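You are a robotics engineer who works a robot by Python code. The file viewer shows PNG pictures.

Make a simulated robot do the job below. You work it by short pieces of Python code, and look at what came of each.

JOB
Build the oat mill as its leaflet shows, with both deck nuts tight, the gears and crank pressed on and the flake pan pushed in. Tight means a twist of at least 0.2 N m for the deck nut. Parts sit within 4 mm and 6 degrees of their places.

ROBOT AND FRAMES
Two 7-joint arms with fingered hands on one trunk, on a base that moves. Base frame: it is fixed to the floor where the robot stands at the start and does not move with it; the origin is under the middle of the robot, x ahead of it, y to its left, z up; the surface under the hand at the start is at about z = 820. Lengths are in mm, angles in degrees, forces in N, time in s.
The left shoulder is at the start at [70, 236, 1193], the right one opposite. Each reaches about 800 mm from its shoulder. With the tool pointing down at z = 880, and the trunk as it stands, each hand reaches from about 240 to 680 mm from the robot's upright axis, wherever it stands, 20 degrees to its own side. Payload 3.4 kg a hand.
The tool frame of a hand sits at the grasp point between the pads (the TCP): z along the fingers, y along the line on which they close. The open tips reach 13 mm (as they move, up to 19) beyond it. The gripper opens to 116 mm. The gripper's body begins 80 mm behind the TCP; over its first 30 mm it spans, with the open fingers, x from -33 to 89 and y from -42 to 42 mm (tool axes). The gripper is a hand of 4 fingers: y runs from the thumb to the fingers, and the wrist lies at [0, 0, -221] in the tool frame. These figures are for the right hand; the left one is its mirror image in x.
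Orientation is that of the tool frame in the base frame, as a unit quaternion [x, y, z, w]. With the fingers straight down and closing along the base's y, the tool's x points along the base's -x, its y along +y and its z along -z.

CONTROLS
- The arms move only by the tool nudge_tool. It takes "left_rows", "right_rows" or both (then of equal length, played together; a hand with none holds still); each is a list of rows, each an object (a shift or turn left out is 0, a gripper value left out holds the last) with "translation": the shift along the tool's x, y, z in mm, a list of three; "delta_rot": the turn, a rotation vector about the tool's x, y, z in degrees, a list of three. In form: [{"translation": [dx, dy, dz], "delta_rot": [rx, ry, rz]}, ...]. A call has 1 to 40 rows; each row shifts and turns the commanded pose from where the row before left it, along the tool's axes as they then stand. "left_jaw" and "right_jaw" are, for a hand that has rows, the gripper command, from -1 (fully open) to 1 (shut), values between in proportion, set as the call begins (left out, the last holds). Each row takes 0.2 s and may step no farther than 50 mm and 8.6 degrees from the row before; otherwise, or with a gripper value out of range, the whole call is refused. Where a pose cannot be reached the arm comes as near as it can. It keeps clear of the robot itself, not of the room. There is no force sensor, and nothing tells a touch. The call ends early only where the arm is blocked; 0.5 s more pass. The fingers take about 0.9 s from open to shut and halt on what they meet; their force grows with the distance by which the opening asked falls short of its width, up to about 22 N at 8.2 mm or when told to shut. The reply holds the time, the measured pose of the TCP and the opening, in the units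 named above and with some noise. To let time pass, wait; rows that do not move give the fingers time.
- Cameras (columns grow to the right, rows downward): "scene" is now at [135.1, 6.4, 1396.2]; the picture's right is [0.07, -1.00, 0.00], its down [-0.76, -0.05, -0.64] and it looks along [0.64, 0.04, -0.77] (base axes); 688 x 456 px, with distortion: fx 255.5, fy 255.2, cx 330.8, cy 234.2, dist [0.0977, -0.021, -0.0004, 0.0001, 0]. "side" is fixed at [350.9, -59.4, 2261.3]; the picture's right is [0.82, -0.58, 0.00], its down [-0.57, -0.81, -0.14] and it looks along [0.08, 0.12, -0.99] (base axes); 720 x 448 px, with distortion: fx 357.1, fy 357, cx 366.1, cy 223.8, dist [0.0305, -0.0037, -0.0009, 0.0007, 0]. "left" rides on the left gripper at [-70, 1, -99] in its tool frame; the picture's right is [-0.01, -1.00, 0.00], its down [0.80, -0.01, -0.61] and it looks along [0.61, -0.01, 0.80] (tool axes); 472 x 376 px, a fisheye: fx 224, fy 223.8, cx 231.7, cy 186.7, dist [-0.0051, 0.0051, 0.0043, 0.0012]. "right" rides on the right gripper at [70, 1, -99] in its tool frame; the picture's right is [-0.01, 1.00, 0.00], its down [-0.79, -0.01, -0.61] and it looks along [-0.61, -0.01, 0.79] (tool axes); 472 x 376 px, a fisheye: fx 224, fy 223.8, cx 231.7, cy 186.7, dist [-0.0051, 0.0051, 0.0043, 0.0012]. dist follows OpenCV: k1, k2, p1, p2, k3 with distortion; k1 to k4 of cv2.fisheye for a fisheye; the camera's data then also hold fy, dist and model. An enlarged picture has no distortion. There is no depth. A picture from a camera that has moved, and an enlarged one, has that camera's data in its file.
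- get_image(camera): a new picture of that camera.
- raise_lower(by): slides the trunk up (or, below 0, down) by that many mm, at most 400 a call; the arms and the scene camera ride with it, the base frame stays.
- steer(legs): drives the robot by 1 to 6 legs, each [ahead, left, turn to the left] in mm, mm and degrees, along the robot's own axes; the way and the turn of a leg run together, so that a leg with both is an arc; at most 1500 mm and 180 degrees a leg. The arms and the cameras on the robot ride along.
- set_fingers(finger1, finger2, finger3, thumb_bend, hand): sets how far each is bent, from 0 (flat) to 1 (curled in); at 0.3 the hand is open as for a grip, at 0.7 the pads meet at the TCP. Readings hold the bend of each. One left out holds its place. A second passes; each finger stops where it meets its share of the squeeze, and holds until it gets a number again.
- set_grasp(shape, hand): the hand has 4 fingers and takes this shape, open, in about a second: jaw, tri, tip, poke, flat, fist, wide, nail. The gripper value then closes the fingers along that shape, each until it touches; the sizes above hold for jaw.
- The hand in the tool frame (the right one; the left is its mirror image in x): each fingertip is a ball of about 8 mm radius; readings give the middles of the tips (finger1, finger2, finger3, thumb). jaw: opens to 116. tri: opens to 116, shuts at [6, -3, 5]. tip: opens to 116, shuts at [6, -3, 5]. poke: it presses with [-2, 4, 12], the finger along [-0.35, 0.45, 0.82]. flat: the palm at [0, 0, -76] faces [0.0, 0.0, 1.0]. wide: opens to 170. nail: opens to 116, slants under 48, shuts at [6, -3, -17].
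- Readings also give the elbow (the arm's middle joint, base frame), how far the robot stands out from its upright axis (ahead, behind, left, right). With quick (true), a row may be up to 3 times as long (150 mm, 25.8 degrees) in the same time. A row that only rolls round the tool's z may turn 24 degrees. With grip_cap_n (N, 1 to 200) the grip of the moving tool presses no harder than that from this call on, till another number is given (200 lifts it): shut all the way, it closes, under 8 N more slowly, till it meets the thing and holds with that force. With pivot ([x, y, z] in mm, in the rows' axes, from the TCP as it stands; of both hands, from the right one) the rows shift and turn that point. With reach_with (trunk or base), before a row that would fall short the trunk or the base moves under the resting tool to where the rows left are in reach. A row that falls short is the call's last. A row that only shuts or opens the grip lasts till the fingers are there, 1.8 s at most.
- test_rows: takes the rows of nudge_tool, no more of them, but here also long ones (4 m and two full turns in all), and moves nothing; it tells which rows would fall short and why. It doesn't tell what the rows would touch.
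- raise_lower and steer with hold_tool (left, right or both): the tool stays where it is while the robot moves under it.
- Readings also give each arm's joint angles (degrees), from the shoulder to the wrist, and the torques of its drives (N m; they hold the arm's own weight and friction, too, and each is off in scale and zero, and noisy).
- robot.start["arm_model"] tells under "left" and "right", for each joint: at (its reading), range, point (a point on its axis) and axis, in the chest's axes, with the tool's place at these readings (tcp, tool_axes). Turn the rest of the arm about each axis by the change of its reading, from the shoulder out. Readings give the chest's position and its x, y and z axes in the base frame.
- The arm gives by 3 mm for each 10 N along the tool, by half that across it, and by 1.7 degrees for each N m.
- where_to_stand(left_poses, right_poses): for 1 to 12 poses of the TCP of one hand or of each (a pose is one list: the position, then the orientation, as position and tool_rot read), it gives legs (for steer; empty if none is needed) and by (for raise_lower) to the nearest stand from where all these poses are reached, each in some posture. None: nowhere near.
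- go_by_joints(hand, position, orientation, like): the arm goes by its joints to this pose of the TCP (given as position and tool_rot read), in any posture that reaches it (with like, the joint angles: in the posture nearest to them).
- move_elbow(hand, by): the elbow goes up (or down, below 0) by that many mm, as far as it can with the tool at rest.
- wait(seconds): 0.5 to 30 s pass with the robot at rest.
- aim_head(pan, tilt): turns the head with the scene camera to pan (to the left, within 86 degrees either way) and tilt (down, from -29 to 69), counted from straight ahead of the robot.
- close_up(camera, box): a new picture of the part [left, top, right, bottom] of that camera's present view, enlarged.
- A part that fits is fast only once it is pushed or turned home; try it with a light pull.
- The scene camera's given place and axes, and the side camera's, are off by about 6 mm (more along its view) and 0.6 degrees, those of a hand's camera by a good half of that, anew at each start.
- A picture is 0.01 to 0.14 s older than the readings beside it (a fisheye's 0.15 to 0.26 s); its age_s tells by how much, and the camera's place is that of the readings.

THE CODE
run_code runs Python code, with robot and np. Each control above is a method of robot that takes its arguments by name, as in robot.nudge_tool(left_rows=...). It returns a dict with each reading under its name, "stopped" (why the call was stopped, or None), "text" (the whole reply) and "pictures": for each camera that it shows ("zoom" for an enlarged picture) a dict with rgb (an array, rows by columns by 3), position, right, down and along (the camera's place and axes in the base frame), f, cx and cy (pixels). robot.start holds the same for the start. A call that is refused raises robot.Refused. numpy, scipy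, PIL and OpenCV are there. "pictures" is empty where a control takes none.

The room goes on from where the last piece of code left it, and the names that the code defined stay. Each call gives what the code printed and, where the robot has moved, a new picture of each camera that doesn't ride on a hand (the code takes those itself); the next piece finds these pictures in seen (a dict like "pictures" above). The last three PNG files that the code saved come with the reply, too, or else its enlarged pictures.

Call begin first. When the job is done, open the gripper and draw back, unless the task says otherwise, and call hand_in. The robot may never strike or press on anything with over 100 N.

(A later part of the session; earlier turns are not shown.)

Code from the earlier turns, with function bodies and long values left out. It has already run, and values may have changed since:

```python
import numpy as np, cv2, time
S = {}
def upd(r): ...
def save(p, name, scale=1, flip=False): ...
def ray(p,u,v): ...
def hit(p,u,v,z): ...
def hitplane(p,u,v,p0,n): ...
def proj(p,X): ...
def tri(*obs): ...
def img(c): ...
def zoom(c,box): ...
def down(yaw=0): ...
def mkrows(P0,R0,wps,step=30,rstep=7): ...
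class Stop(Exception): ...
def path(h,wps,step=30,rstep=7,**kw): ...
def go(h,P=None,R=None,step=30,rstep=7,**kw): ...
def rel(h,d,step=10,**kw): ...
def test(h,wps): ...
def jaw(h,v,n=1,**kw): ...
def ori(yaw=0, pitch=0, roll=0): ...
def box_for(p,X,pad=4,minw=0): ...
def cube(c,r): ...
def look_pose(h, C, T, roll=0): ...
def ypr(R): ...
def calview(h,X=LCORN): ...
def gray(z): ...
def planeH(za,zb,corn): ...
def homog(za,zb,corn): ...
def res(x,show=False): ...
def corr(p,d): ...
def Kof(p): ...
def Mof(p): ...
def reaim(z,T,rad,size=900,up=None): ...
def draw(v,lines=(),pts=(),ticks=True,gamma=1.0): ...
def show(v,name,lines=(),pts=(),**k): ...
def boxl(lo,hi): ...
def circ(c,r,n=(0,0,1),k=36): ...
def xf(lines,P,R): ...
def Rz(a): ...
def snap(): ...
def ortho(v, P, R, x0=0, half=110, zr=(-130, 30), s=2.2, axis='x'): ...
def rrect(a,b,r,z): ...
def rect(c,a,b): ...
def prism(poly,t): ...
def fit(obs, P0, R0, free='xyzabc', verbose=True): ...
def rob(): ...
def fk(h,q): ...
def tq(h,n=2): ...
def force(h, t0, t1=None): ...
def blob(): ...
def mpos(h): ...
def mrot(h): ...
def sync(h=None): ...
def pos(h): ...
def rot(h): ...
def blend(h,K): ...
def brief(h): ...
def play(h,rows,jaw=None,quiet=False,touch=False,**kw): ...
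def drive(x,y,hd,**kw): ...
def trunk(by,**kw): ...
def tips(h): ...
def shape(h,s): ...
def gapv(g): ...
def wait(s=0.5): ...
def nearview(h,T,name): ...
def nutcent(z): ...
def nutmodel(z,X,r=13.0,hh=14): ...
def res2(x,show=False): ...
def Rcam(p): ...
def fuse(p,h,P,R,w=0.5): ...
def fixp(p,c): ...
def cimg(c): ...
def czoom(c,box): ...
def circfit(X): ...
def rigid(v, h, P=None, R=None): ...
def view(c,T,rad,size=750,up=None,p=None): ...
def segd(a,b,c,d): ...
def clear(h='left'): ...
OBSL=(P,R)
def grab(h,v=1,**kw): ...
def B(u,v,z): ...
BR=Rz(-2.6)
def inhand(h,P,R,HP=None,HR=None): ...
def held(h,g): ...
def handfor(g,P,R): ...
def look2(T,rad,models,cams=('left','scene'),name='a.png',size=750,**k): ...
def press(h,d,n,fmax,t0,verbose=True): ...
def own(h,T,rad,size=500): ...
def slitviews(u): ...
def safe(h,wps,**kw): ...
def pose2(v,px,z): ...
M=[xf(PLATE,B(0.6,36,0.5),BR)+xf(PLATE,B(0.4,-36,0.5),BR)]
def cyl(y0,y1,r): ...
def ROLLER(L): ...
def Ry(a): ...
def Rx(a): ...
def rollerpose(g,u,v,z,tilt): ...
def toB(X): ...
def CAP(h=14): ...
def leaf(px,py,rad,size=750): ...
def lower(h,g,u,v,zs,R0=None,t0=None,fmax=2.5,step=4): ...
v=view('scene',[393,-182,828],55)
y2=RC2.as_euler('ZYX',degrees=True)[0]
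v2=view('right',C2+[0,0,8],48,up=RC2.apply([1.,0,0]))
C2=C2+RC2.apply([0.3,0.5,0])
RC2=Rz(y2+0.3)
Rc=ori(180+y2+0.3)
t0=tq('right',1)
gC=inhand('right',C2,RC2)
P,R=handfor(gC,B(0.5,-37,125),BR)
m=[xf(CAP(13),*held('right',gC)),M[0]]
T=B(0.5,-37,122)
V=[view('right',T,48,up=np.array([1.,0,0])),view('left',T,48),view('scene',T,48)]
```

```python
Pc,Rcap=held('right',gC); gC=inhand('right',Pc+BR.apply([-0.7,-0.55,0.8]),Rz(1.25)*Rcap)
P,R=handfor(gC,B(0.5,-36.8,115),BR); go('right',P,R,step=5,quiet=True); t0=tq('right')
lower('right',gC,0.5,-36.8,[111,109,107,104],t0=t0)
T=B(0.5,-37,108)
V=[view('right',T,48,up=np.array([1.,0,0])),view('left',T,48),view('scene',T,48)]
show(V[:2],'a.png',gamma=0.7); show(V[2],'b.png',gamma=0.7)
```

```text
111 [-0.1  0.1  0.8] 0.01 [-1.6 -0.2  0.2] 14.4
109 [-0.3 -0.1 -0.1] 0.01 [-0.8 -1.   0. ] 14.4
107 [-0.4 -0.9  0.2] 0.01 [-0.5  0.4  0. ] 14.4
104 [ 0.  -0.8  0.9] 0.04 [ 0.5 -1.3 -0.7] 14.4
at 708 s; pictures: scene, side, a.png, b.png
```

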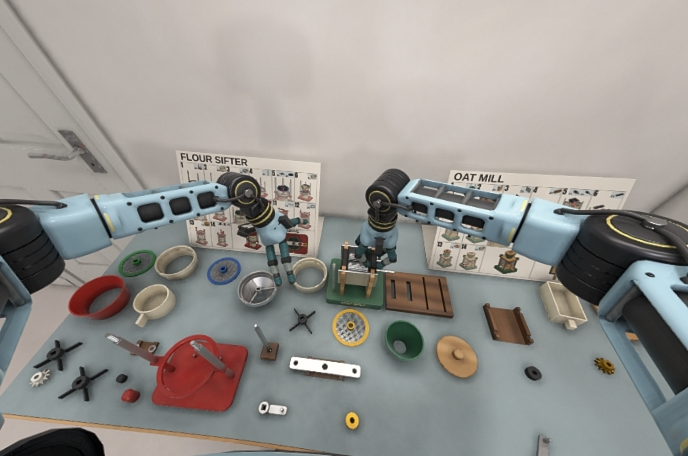

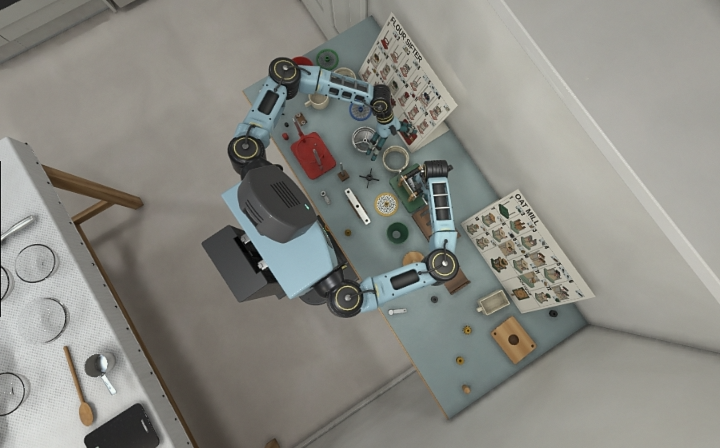

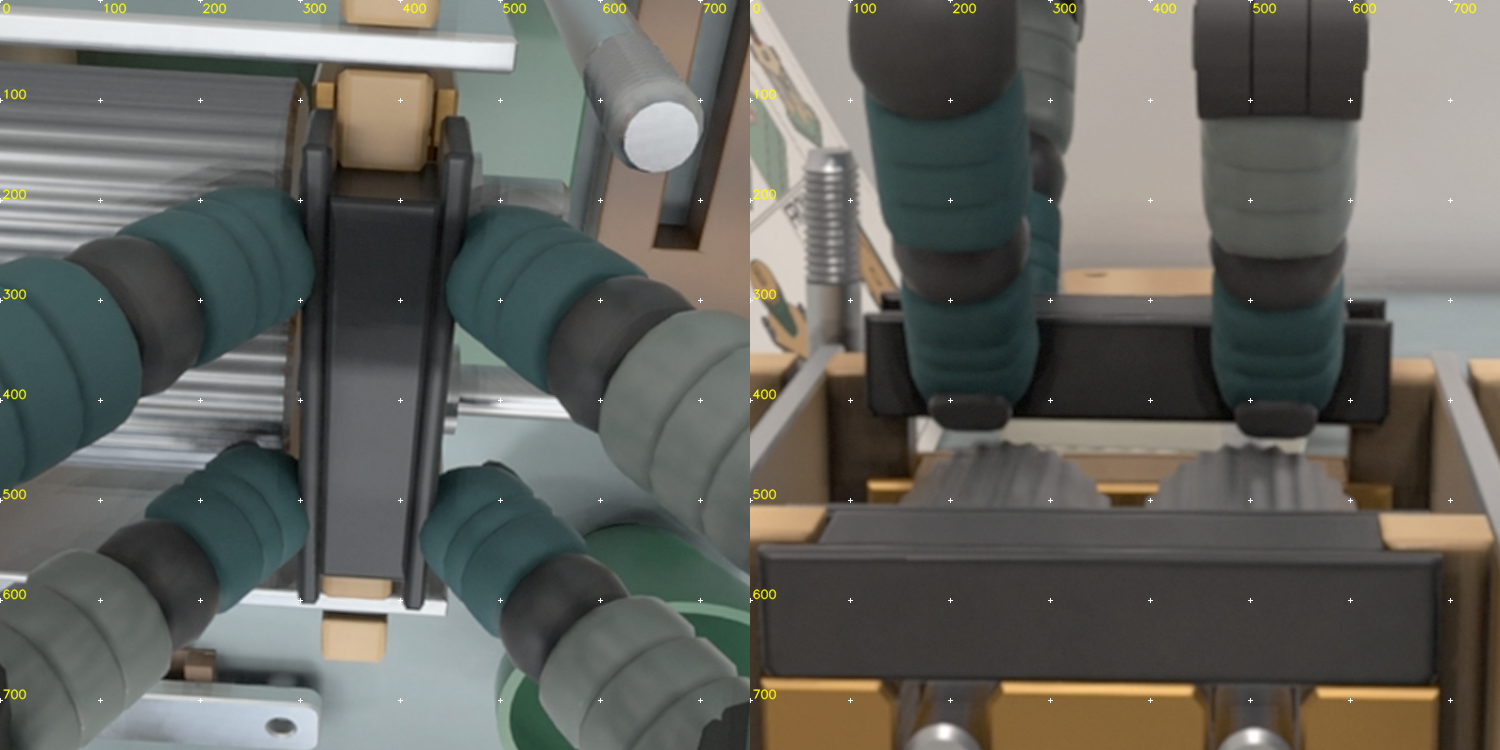

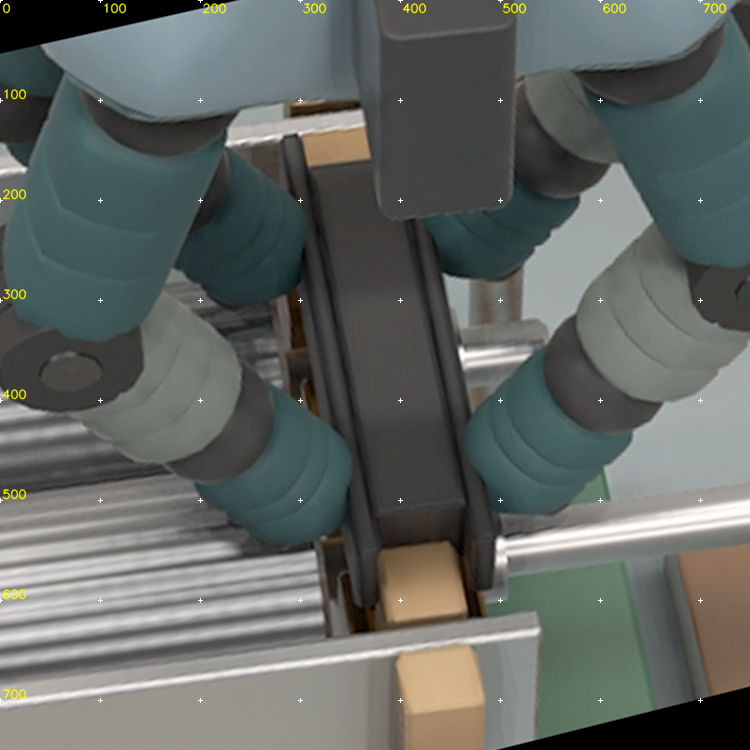

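```python
jaw('right',gapv(26),n=3,touch=True,quiet=True); print(force('right',t0))
go('right',pos('right')+[0,0,45],step=10)
T=B(0.5,-37,103)
V=[view('right',T,55,up=np.array([1.,0,0])),view('left',T,55)]
show(V,'a.png',gamma=0.7)
v=view('scene',[690,-590,840],110,size=1000); show(v,'b.png')
```

```text
(array([0.1, 0. , 0.4]), 0.01)
right p=[ 711.2   73.6 1012.9] meas-p=[-1.2 -0.8 -0.9] ypr=[176.   -0.1   0.1] dR=[ 0.1  0.  -0.2] gap=25.5 j=[83, 24, -93, 83, -96, 84, -27] elbow=[527, -174, 1272]
at 711 s; pictures: scene, side, a.png, b.png
```

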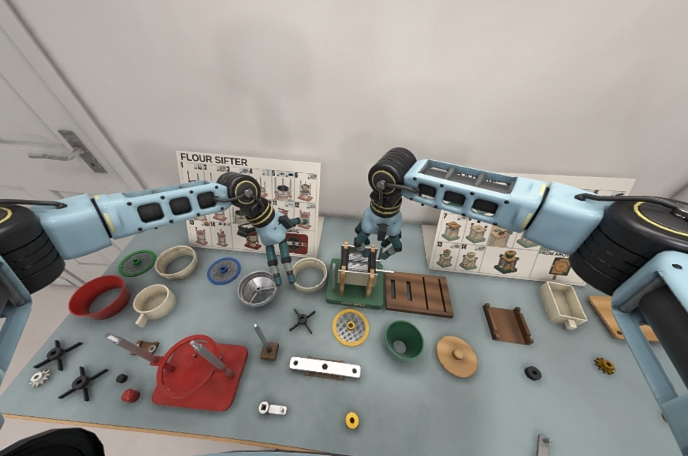

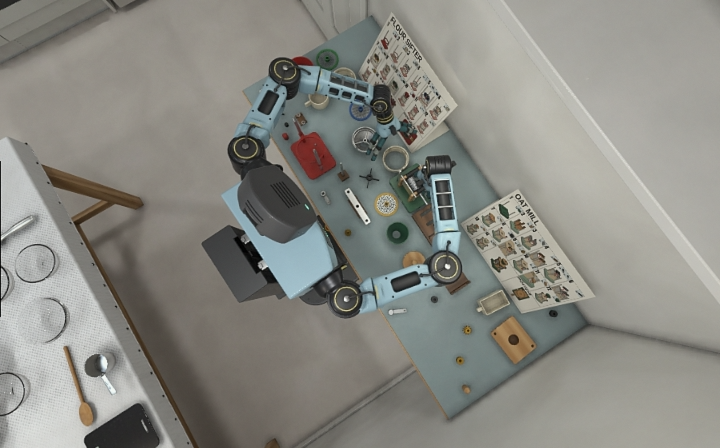

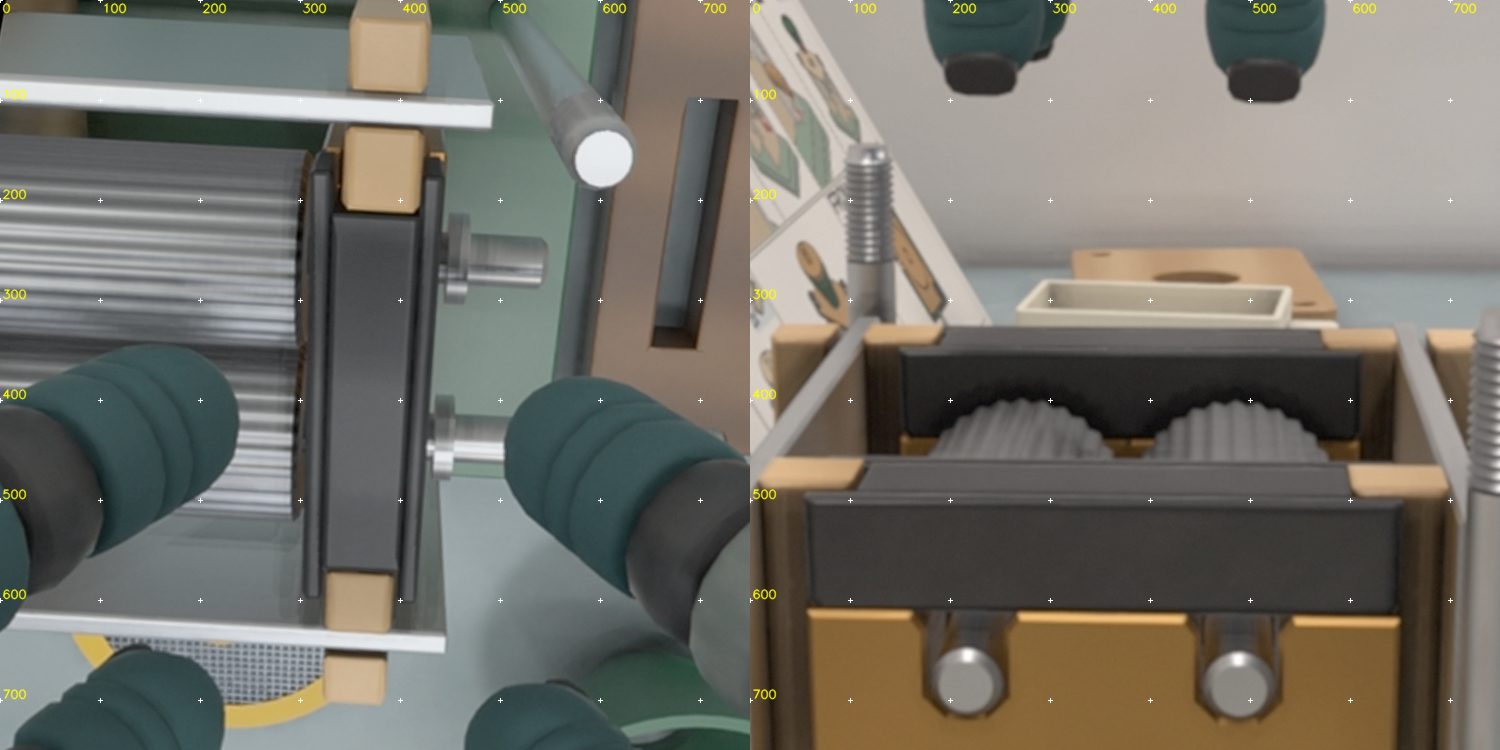

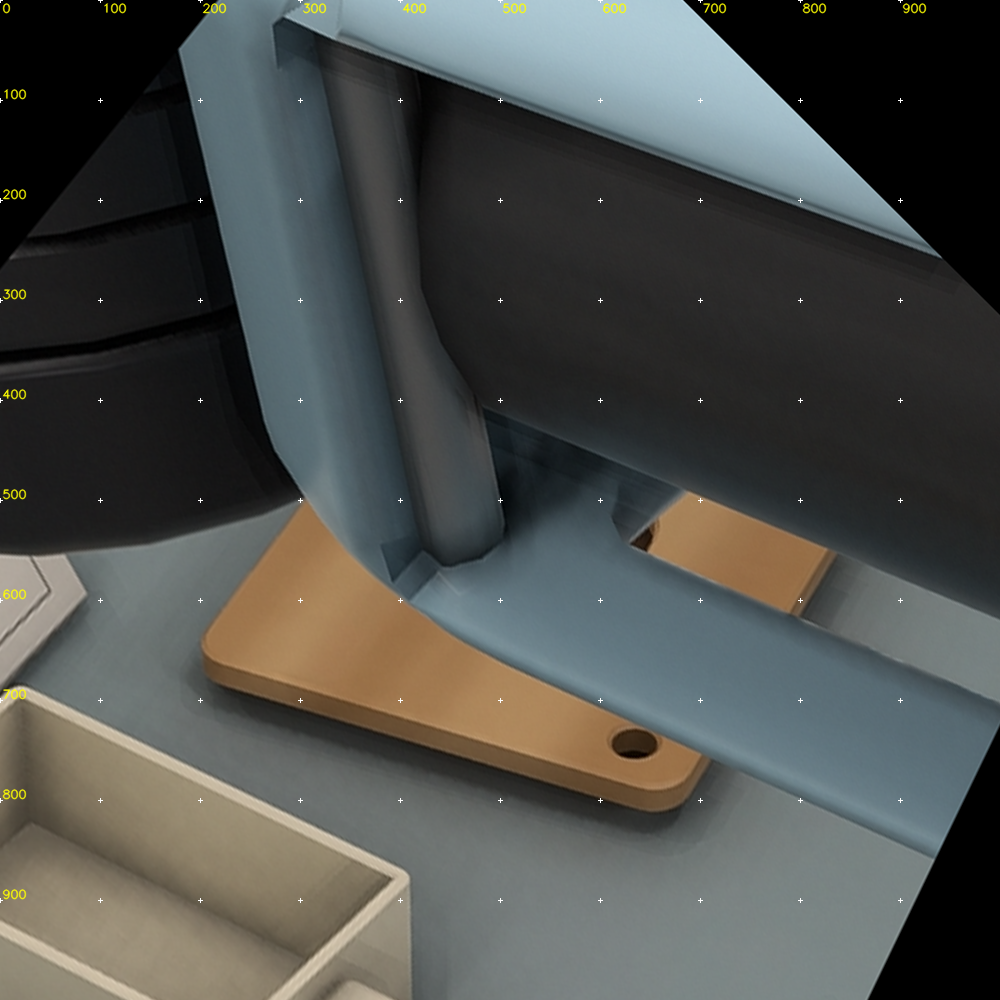

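```python
print(OBSL)
safe('left',[([700,280,1080],None),([610,290,1130],None)]); clear()
safe('right',[(pos('right')+[0,0,50],None),([600,-100,1080],ori(120))],jaw=-1)
drive(240,-30,0)
upd(robot.aim_head(pan=-35,tilt=48))
v=view('scene',[720,-580,840],170,size=1000); show(v,'b.png')
```

```text
(array([714.1, 274.4, 970.4]), Rotation.from_matrix(array([[-0. , -1. , -0. ],
                            [-0.9,  0. , -0.4],
                            [ 0.4,  0. , -0.9]])))
left p=[ 611.   290.6 1131.4] meas-p=[0.4 0.3 0.5] ypr=[89.1 25.2  0.3] dR=[-0. -0.  0.] gap=168.8 j=[91, 63, -86, 119, -72, 74, 53] elbow=[417, 618, 1312]
right p=[ 600.3 -102.  1080.6] meas-p=[ 0.1 -0.4  0.1] ypr=[120.2  -0.1   0. ] dR=[0. 0. 0.] gap=115.9 j=[86, 69, -86, 122, -91, 90, 23] elbow=[393, -329, 1300]
robot [243.7 -32.2   0.1] None out [520.0, 263.0, 530.0, 548.0]
right p=[ 646.1 -284.9 1078.9] meas-p=[0. 0. 0.] ypr=[120.3  -0.2   0.1] dR=[0. 0. 0.] gap=115.9 j=[86, 69, -87, 122, -91, 91, 23] elbow=[438, -510, 1300]
left p=[ 657.6  106.4 1132.2] meas-p=[0. 0. 0.] ypr=[89.1 25.2  0.3] dR=[0. 0. 0.] gap=168.8 j=[91, 63, -86, 119, -72, 74, 53] elbow=[462, 436, 1313]
at 720 s; pictures: scene, side, b.png
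```

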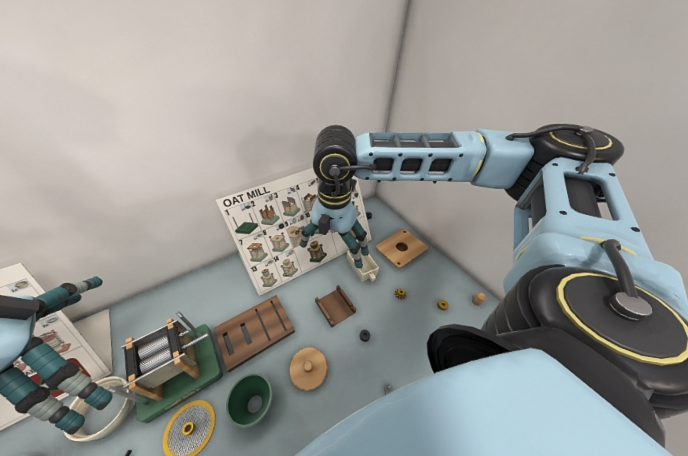

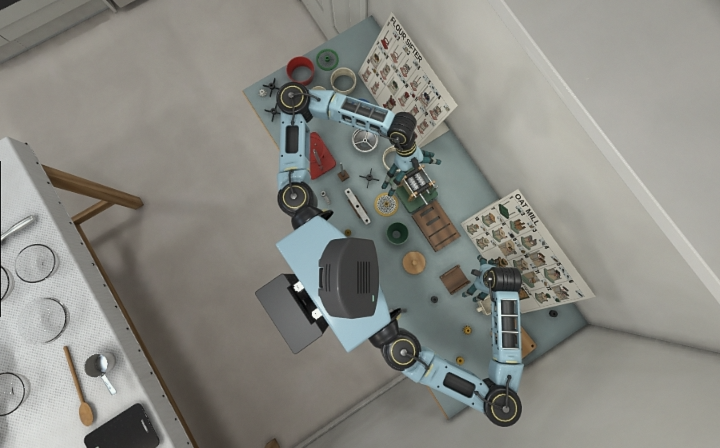

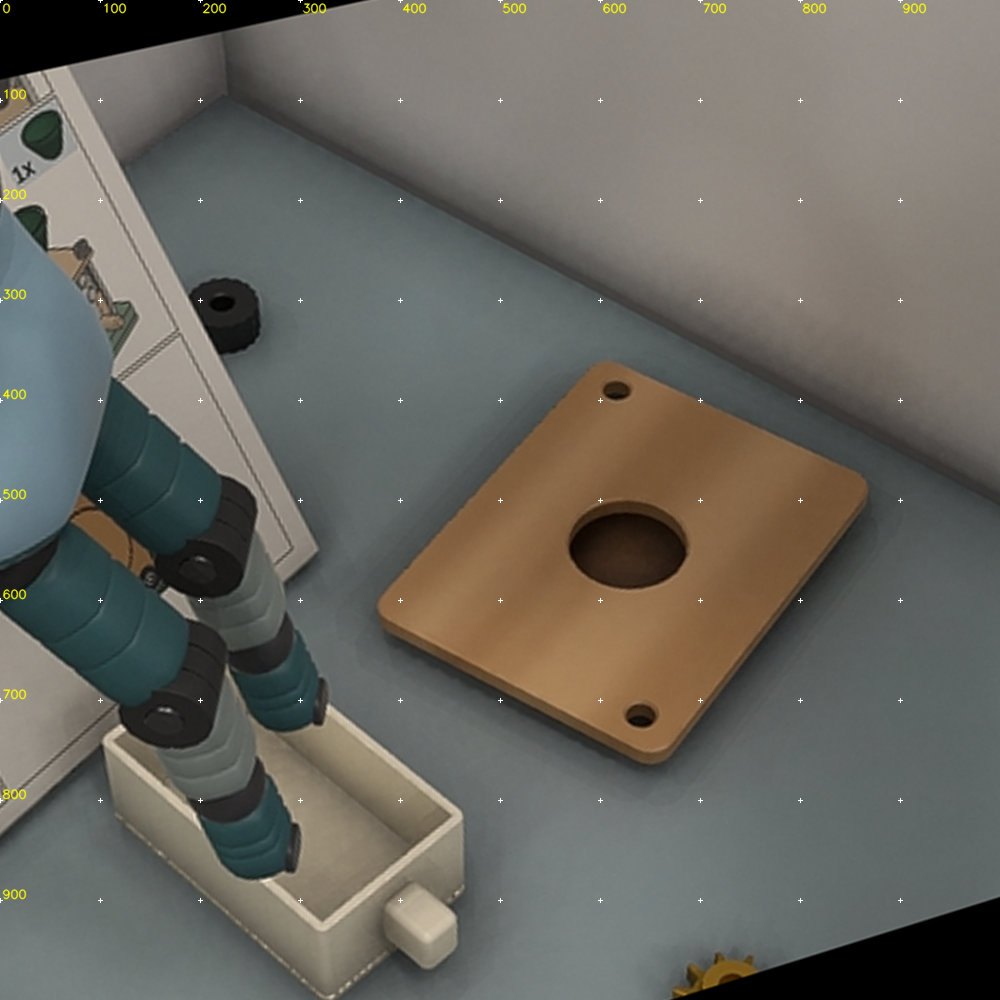

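```python
vD=v
for z in (830,834,838,842):
    h1=hit(v,616,389,z);h2=hit(v,640,715,z);print(z,h1,h2,np.linalg.norm(h1-h2))
safe('right',[([650,-400,1040],ori(100))]); print(S['stands out'])
v2=view('right',[690,-600,835],110,size=1000); show(v2,'a.png')
```

```text
830 [ 723.3 -655.7  830. ] [ 633.9 -537.5  830. ] 148.19269492320223
834 [ 721.1 -652.3  834. ] [ 632.3 -534.8  834. ] 147.3270667373184
838 [ 719. -649.  838.] [ 630.7 -532.1  838. ] 146.46143855143453
842 [ 716.8 -645.6  842. ] [ 629.1 -529.4  842. ] 145.59581036555062
right p=[ 649.2 -399.8 1040.5] meas-p=[-0.3  0.1  0.2] ypr=[100.    0.1   0. ] dR=[-0. -0.  0.] gap=115.9 j=[80, 83, -87, 115, -94, 84, 22] elbow=[376, -531, 1298]
[519.0, 263.0, 531.0, 568.0]
at 721 s; pictures: scene, side, a.png
```

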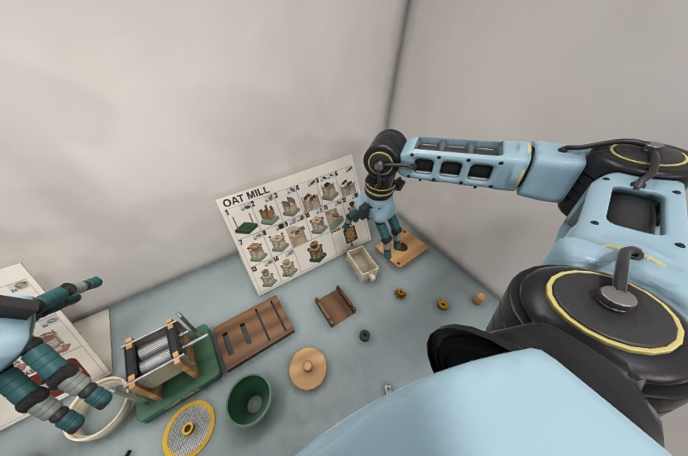

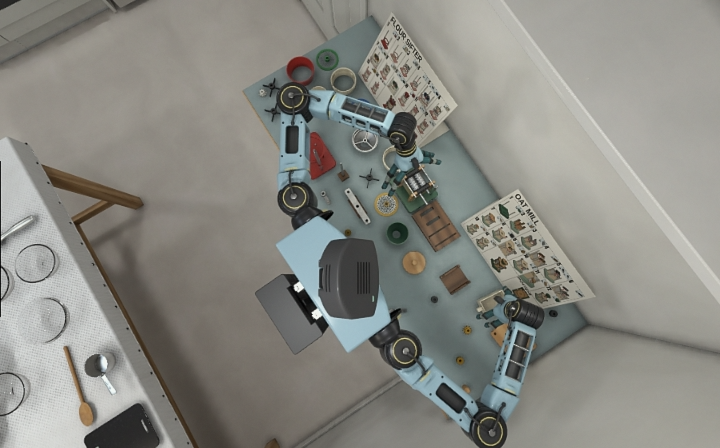

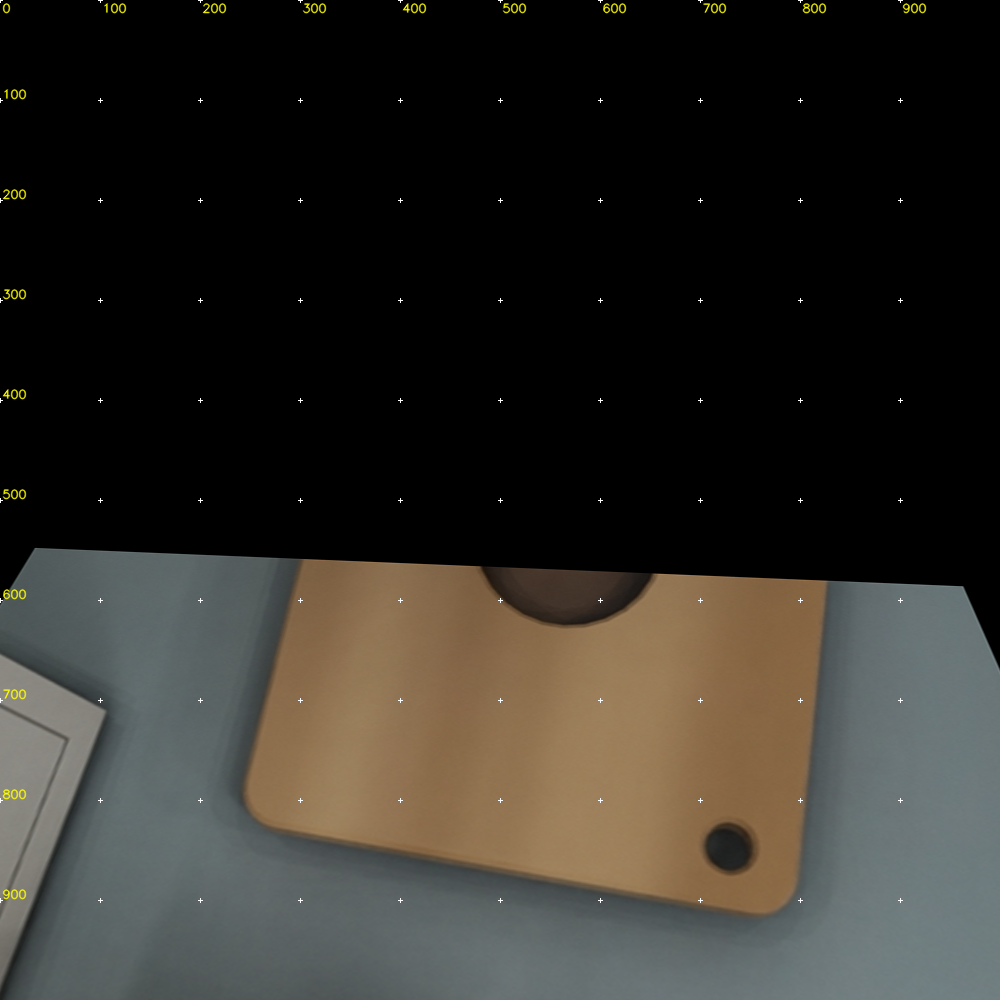

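```python
DK=np.array([674.9,-590.5,838.]);RD=Rz(2.1)
def DECK(a=54,b=72,t=6): return [rrect(a,b,7,0),rrect(a,b,7,-t),circ([-42,60,0],5),circ([42,-60,0],5),circ([0,0,0],19)]
safe('right',[([650,-420,1020],ori(180)),([650,-450,1000],ori(272))]); print(S['stands out'],rob())
safe('right',[([665,-530,960],ori(272.1))]); print(S['stands out'],rob())
safe('right',[(DK+[0,0,70],ori(272.1))]); print(S['stands out'],rob()); wait(0.5)
v2=view('right',DK,95,size=1000,up=np.array([0,-1.,0])); show(v2,'a.png',[xf(DECK(),DK,RD)],pts=tips('right'))
show(vD,'b.png',[xf(DECK(),DK,RD)])
```

```text
right p=[ 651.3 -449.6 1001.1] meas-p=[0.1 0.1 0.1] ypr=[-88.    0.1   0. ] dR=[ 0.  0. -0.] gap=115.9 j=[70, 85, -84, 107, -96, 77, -160] elbow=[364, -536, 1294]
[520.0, 263.0, 531.0, 567.0] [243.7 -32.2   0.1]
right hand would fall short: row 3 (row 3: joint 7 at its end (1 is at the shoulder); short by 11.0 mm and 0.0 degrees; another posture of the arm reaches the last pose; with reach_with the robot looks for a place from which the rows are in reach)
Traceback (most recent call last):
  File "code123", line 4, in <module>
    safe('right',[([665,-530,960],ori(272.1))]); print(S['stands out'],rob())
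    ~~~~^^^^^^^^^^^^^^^^^^^^^^^^^^^^^^^^^^^^^^^
  File "code80", line 8, in safe
    if 'every row is in reach' not in t: print(t.split('\n')[0]); raise Stop('reach')
                                                                  ^^^^^^^^^^^^^^^^^^^
Stop: reach
at 727 s; pictures: scene, side
```

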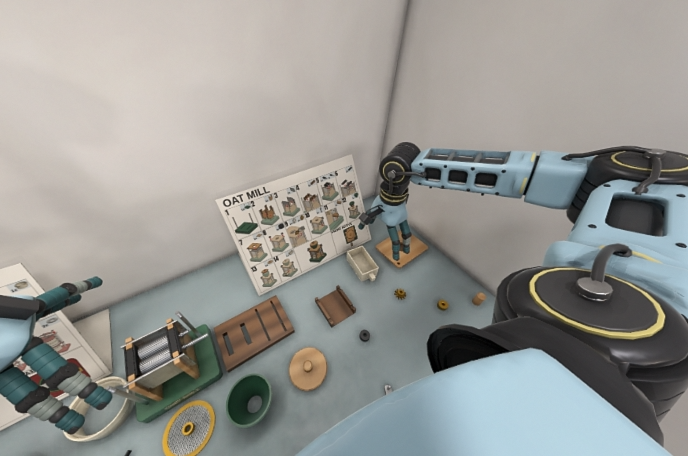

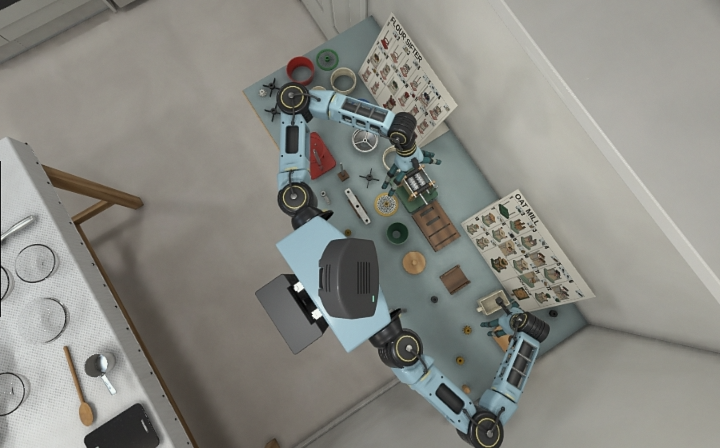

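```python
for uv in ((228,99),(620,308),(1000,507)): print(hit(vD,*uv,820))
safe('right',[([650,-450,1000],ori(180)),([650,-450,1000],ori(92.1))])
safe('right',[([668,-540,950],ori(92.1))]); print(S['stands out'],rob())
v=view('scene',[675,-620,950],170,size=900); show(v,'b.png',[xf(DECK(),DK,RD)],pts=[pos('right')+rot('right').apply([89,0,-99]),pos('right')+rot('right').apply([70,0,-99])])
```

```text
[ 949.6 -710.   820. ]
[ 751.5 -700.6  820. ]
[ 587.1 -694.3  820. ]
right p=[ 650.1 -450.4  999.6] meas-p=[ 0. -0. -0.] ypr=[92.1 -0.   0.1] dR=[-0.  0.  0.] gap=115.9 j=[62, 85, -76, 107, -96, 78, 21] elbow=[362, -536, 1288]
right p=[ 667.  -539.2  950. ] meas-p=[-0.8  0.6  0. ] ypr=[92.1 -0.  -0. ] dR=[ 0. -0.  0.] gap=115.9 j=[58, 81, -77, 86, -94, 70, 2] elbow=[377, -536, 1275]
[519.0, 263.0, 531.0, 604.0] [243.7 -32.2   0.1]
at 735 s; pictures: scene, side, b.png
```

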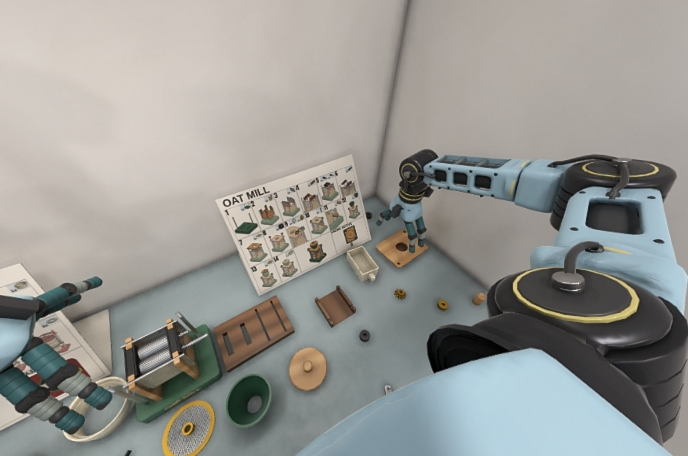

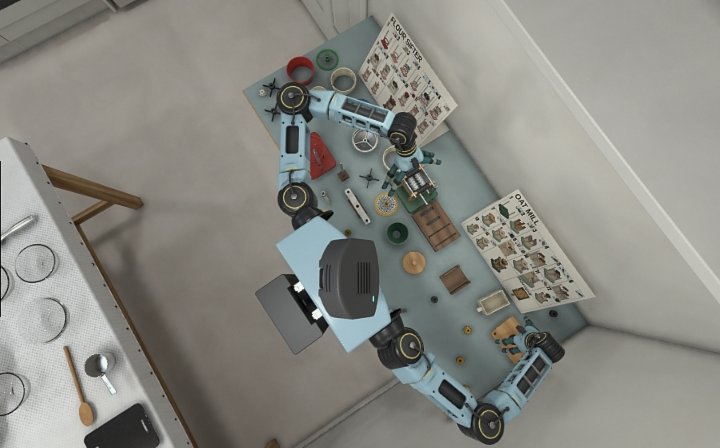

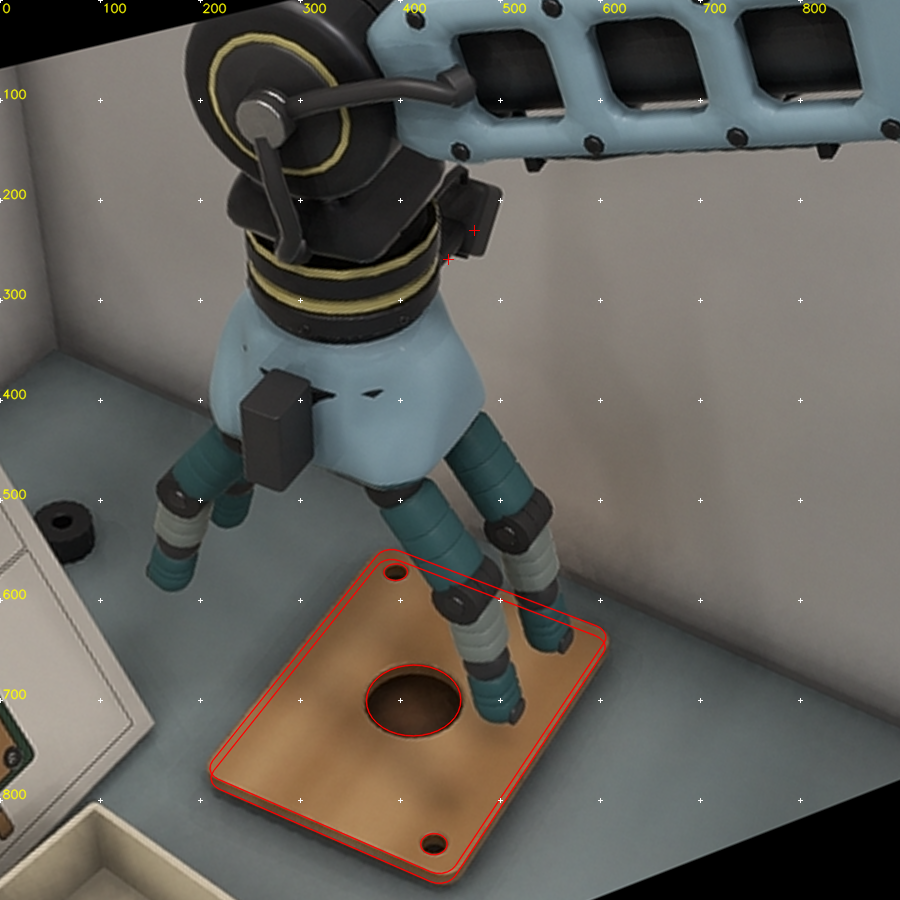

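```python
PG=DK+RD.apply([0,6,0])
safe('right',[(PG+[0,0,35],ori(92.1))],step=15); print(S['stands out'],rob()); wait(0.5)
print(tips('right'))
v2=view('right',DK+[0,-20,0],85,size=1000,up=np.array([0,1.,0])); show(v2,'a.png',[xf(DECK(),DK,RD)],pts=tips('right'))
v=view('scene',DK,100,size=900); show(v,'b.png',[xf(DECK(),DK,RD)],pts=tips('right'))
```

```text
right p=[ 675.  -584.4  873.6] meas-p=[0.4 0.2 0.7] ypr=[92.1  0.  -0. ] dR=[-0. -0.  0.] gap=115.9 j=[52, 70, -78, 63, -90, 62, -11] elbow=[411, -514, 1237]
[520.0, 263.0, 531.0, 650.0] [243.7 -32.2   0.1]
[[ 610.9 -605.5  869.7]
 [ 609.3 -567.8  868.7]
 [ 740.8 -562.9  868.6]
 [ 741.9 -600.3  869. ]]
at 737 s; pictures: scene, side, a.png, b.png
```

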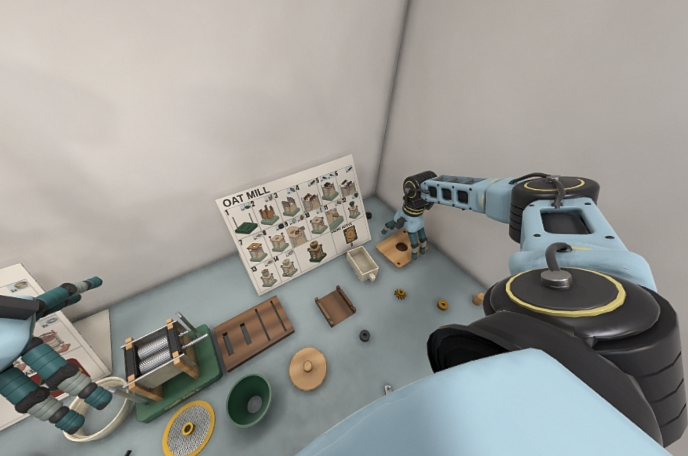

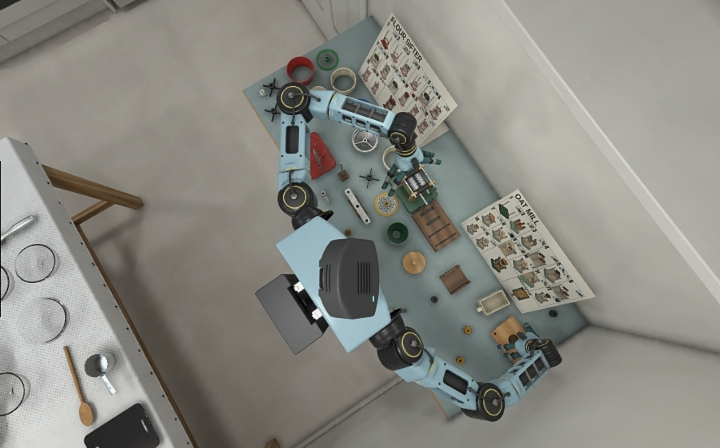

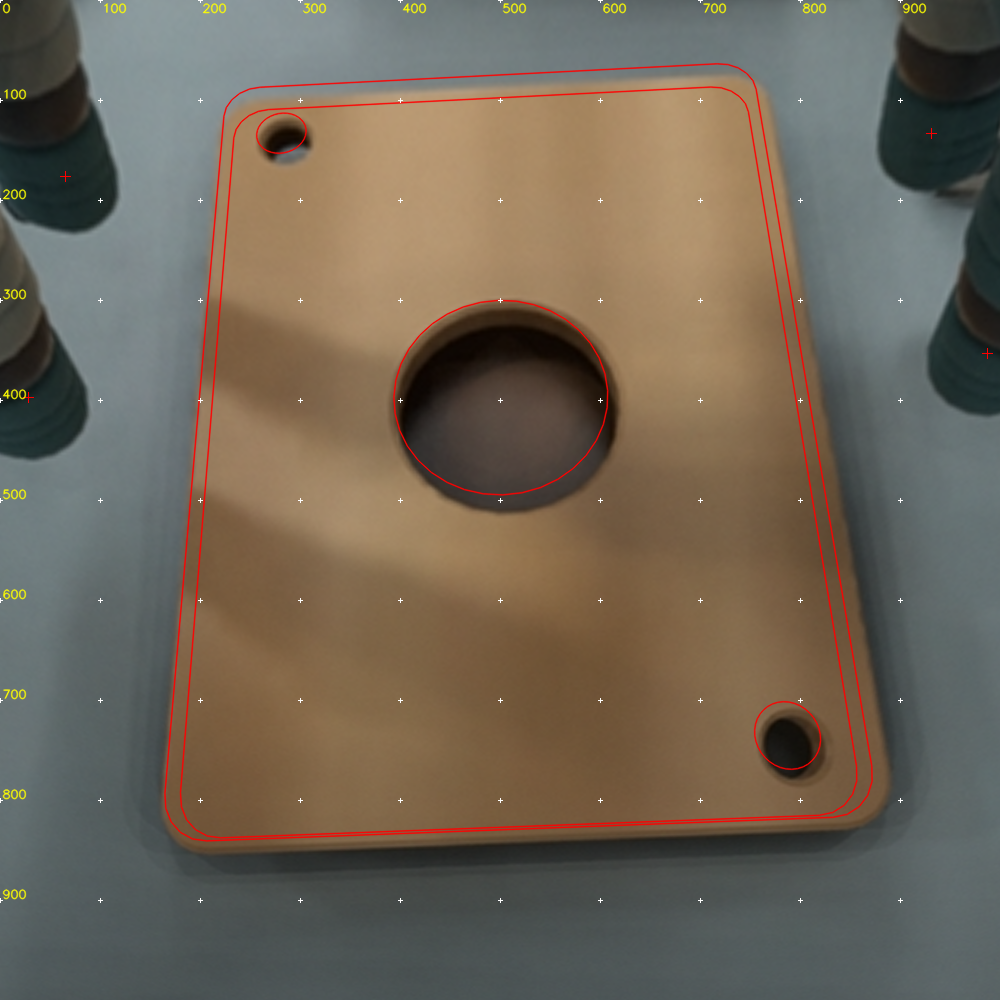

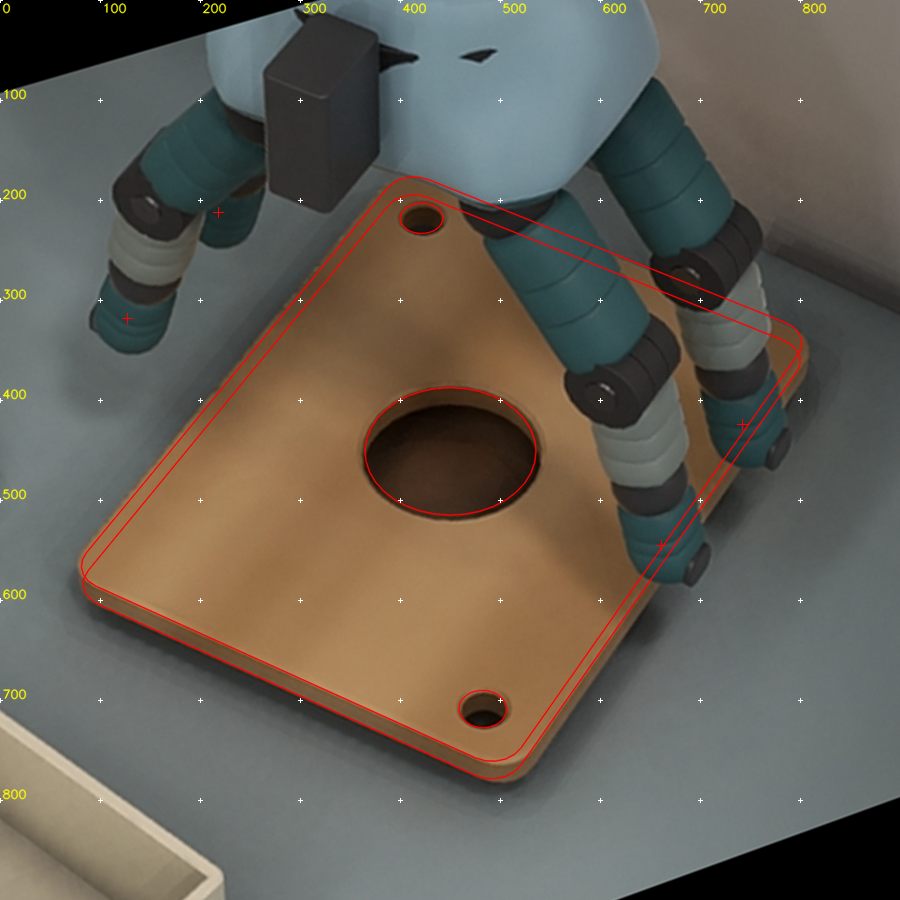

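```python
DK,RD=fit([(v2,(286,141),[-42,60,0]),(v2,(793,745),[42,-60,0]),(v2,(505,405),[0,0,0]),(v,(422,218),[42,-60,0]),(v,(484,709),[-42,60,0]),(v,(452,451),[0,0,0])],DK,RD,free='xyzc')
show(v2,'a.png',[xf(DECK(55,72),DK,RD)],pts=tips('right'))
```

```text
fit [ 675.6 -591.8  836.5] [2.1 0.  0. ] res [0.5 0.6 0.3 0.1 0.4 0.5]
at 737 s; pictures: a.png
```

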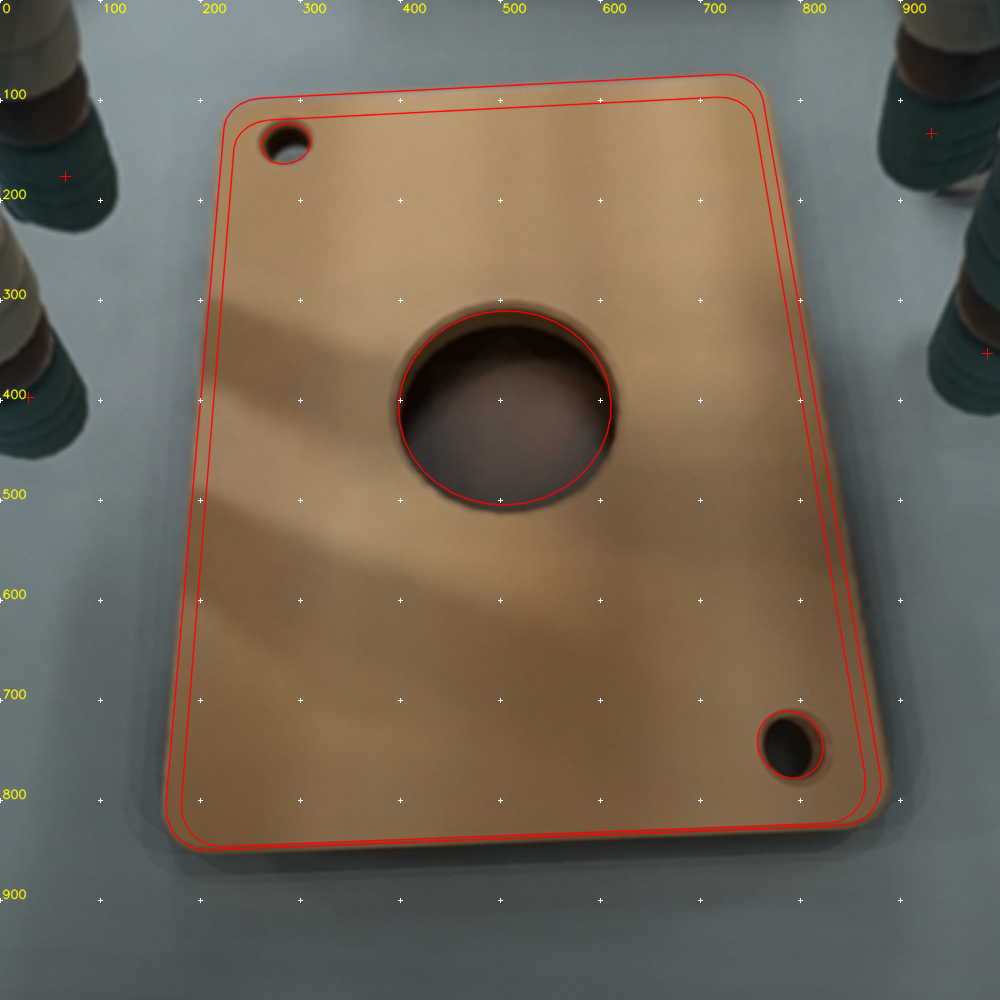

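```python
PG=DK+RD.apply([-0.3,7,0]);Rg=ori(92.1)
go('right',[PG[0],PG[1],855],Rg,step=8,quiet=True); t0=tq('right')
for z in (846,841,837):
    go('right',[PG[0],PG[1],z],Rg,step=4,touch=True,quiet=True); F,tw=force('right',t0,tq('right',1)); print(z,F,tw,mpos('right')-pos('right'))
    if F[2]<-4: raise Stop('contact')
grab('right',grip_cap_n=14)
gD=inhand('right',DK,RD); print(gD[0], force('right',t0))
go('right',pos('right')+[0,0,18],step=5); print(force('right',t0,tq('right',1)))
v2=view('right',held('right',gD)[0]+[0,-10,0],90,size=750,up=np.array([0,1.,0])); v=view('scene',held('right',gD)[0],100)
show([v2,v],'a.png',[xf(DECK(56,72),*held('right',gD))])
```

```text
846 [-0.1  0.1 -0.4] 0.07 [ 0.8 -0.8  1.1]
841 [-0.  -0.  -0.3] -0.02 [ 0.2 -1.6 -1.2]
837 [ 0.2  0.2 -0.2] -0.06 [0.7 0.2 0.4]
gap 110.6 [[19.2, 62.2, 5.1], [-19.5, 61.8, 4.6], [-19.3, -61.9, 5.3], [18.6, -62.2, 6.1]] meas-p [-0.   0.5  0.2]
[ 7.  -0.3  0.5] (array([ 0.3, -0.1, -1.5]), -0.01)
right p=[ 675.  -585.1  855.1] meas-p=[-0.2 -0.6  0.4] ypr=[92.1  0.  -0.1] dR=[-0.1 -0.2  0. ] gap=110.6 j=[50, 68, -78, 59, -90, 60, -12] elbow=[416, -510, 1230]
(array([0.1, 0. , 0.3]), -0.06)
at 747 s; pictures: scene, side, a.png
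```

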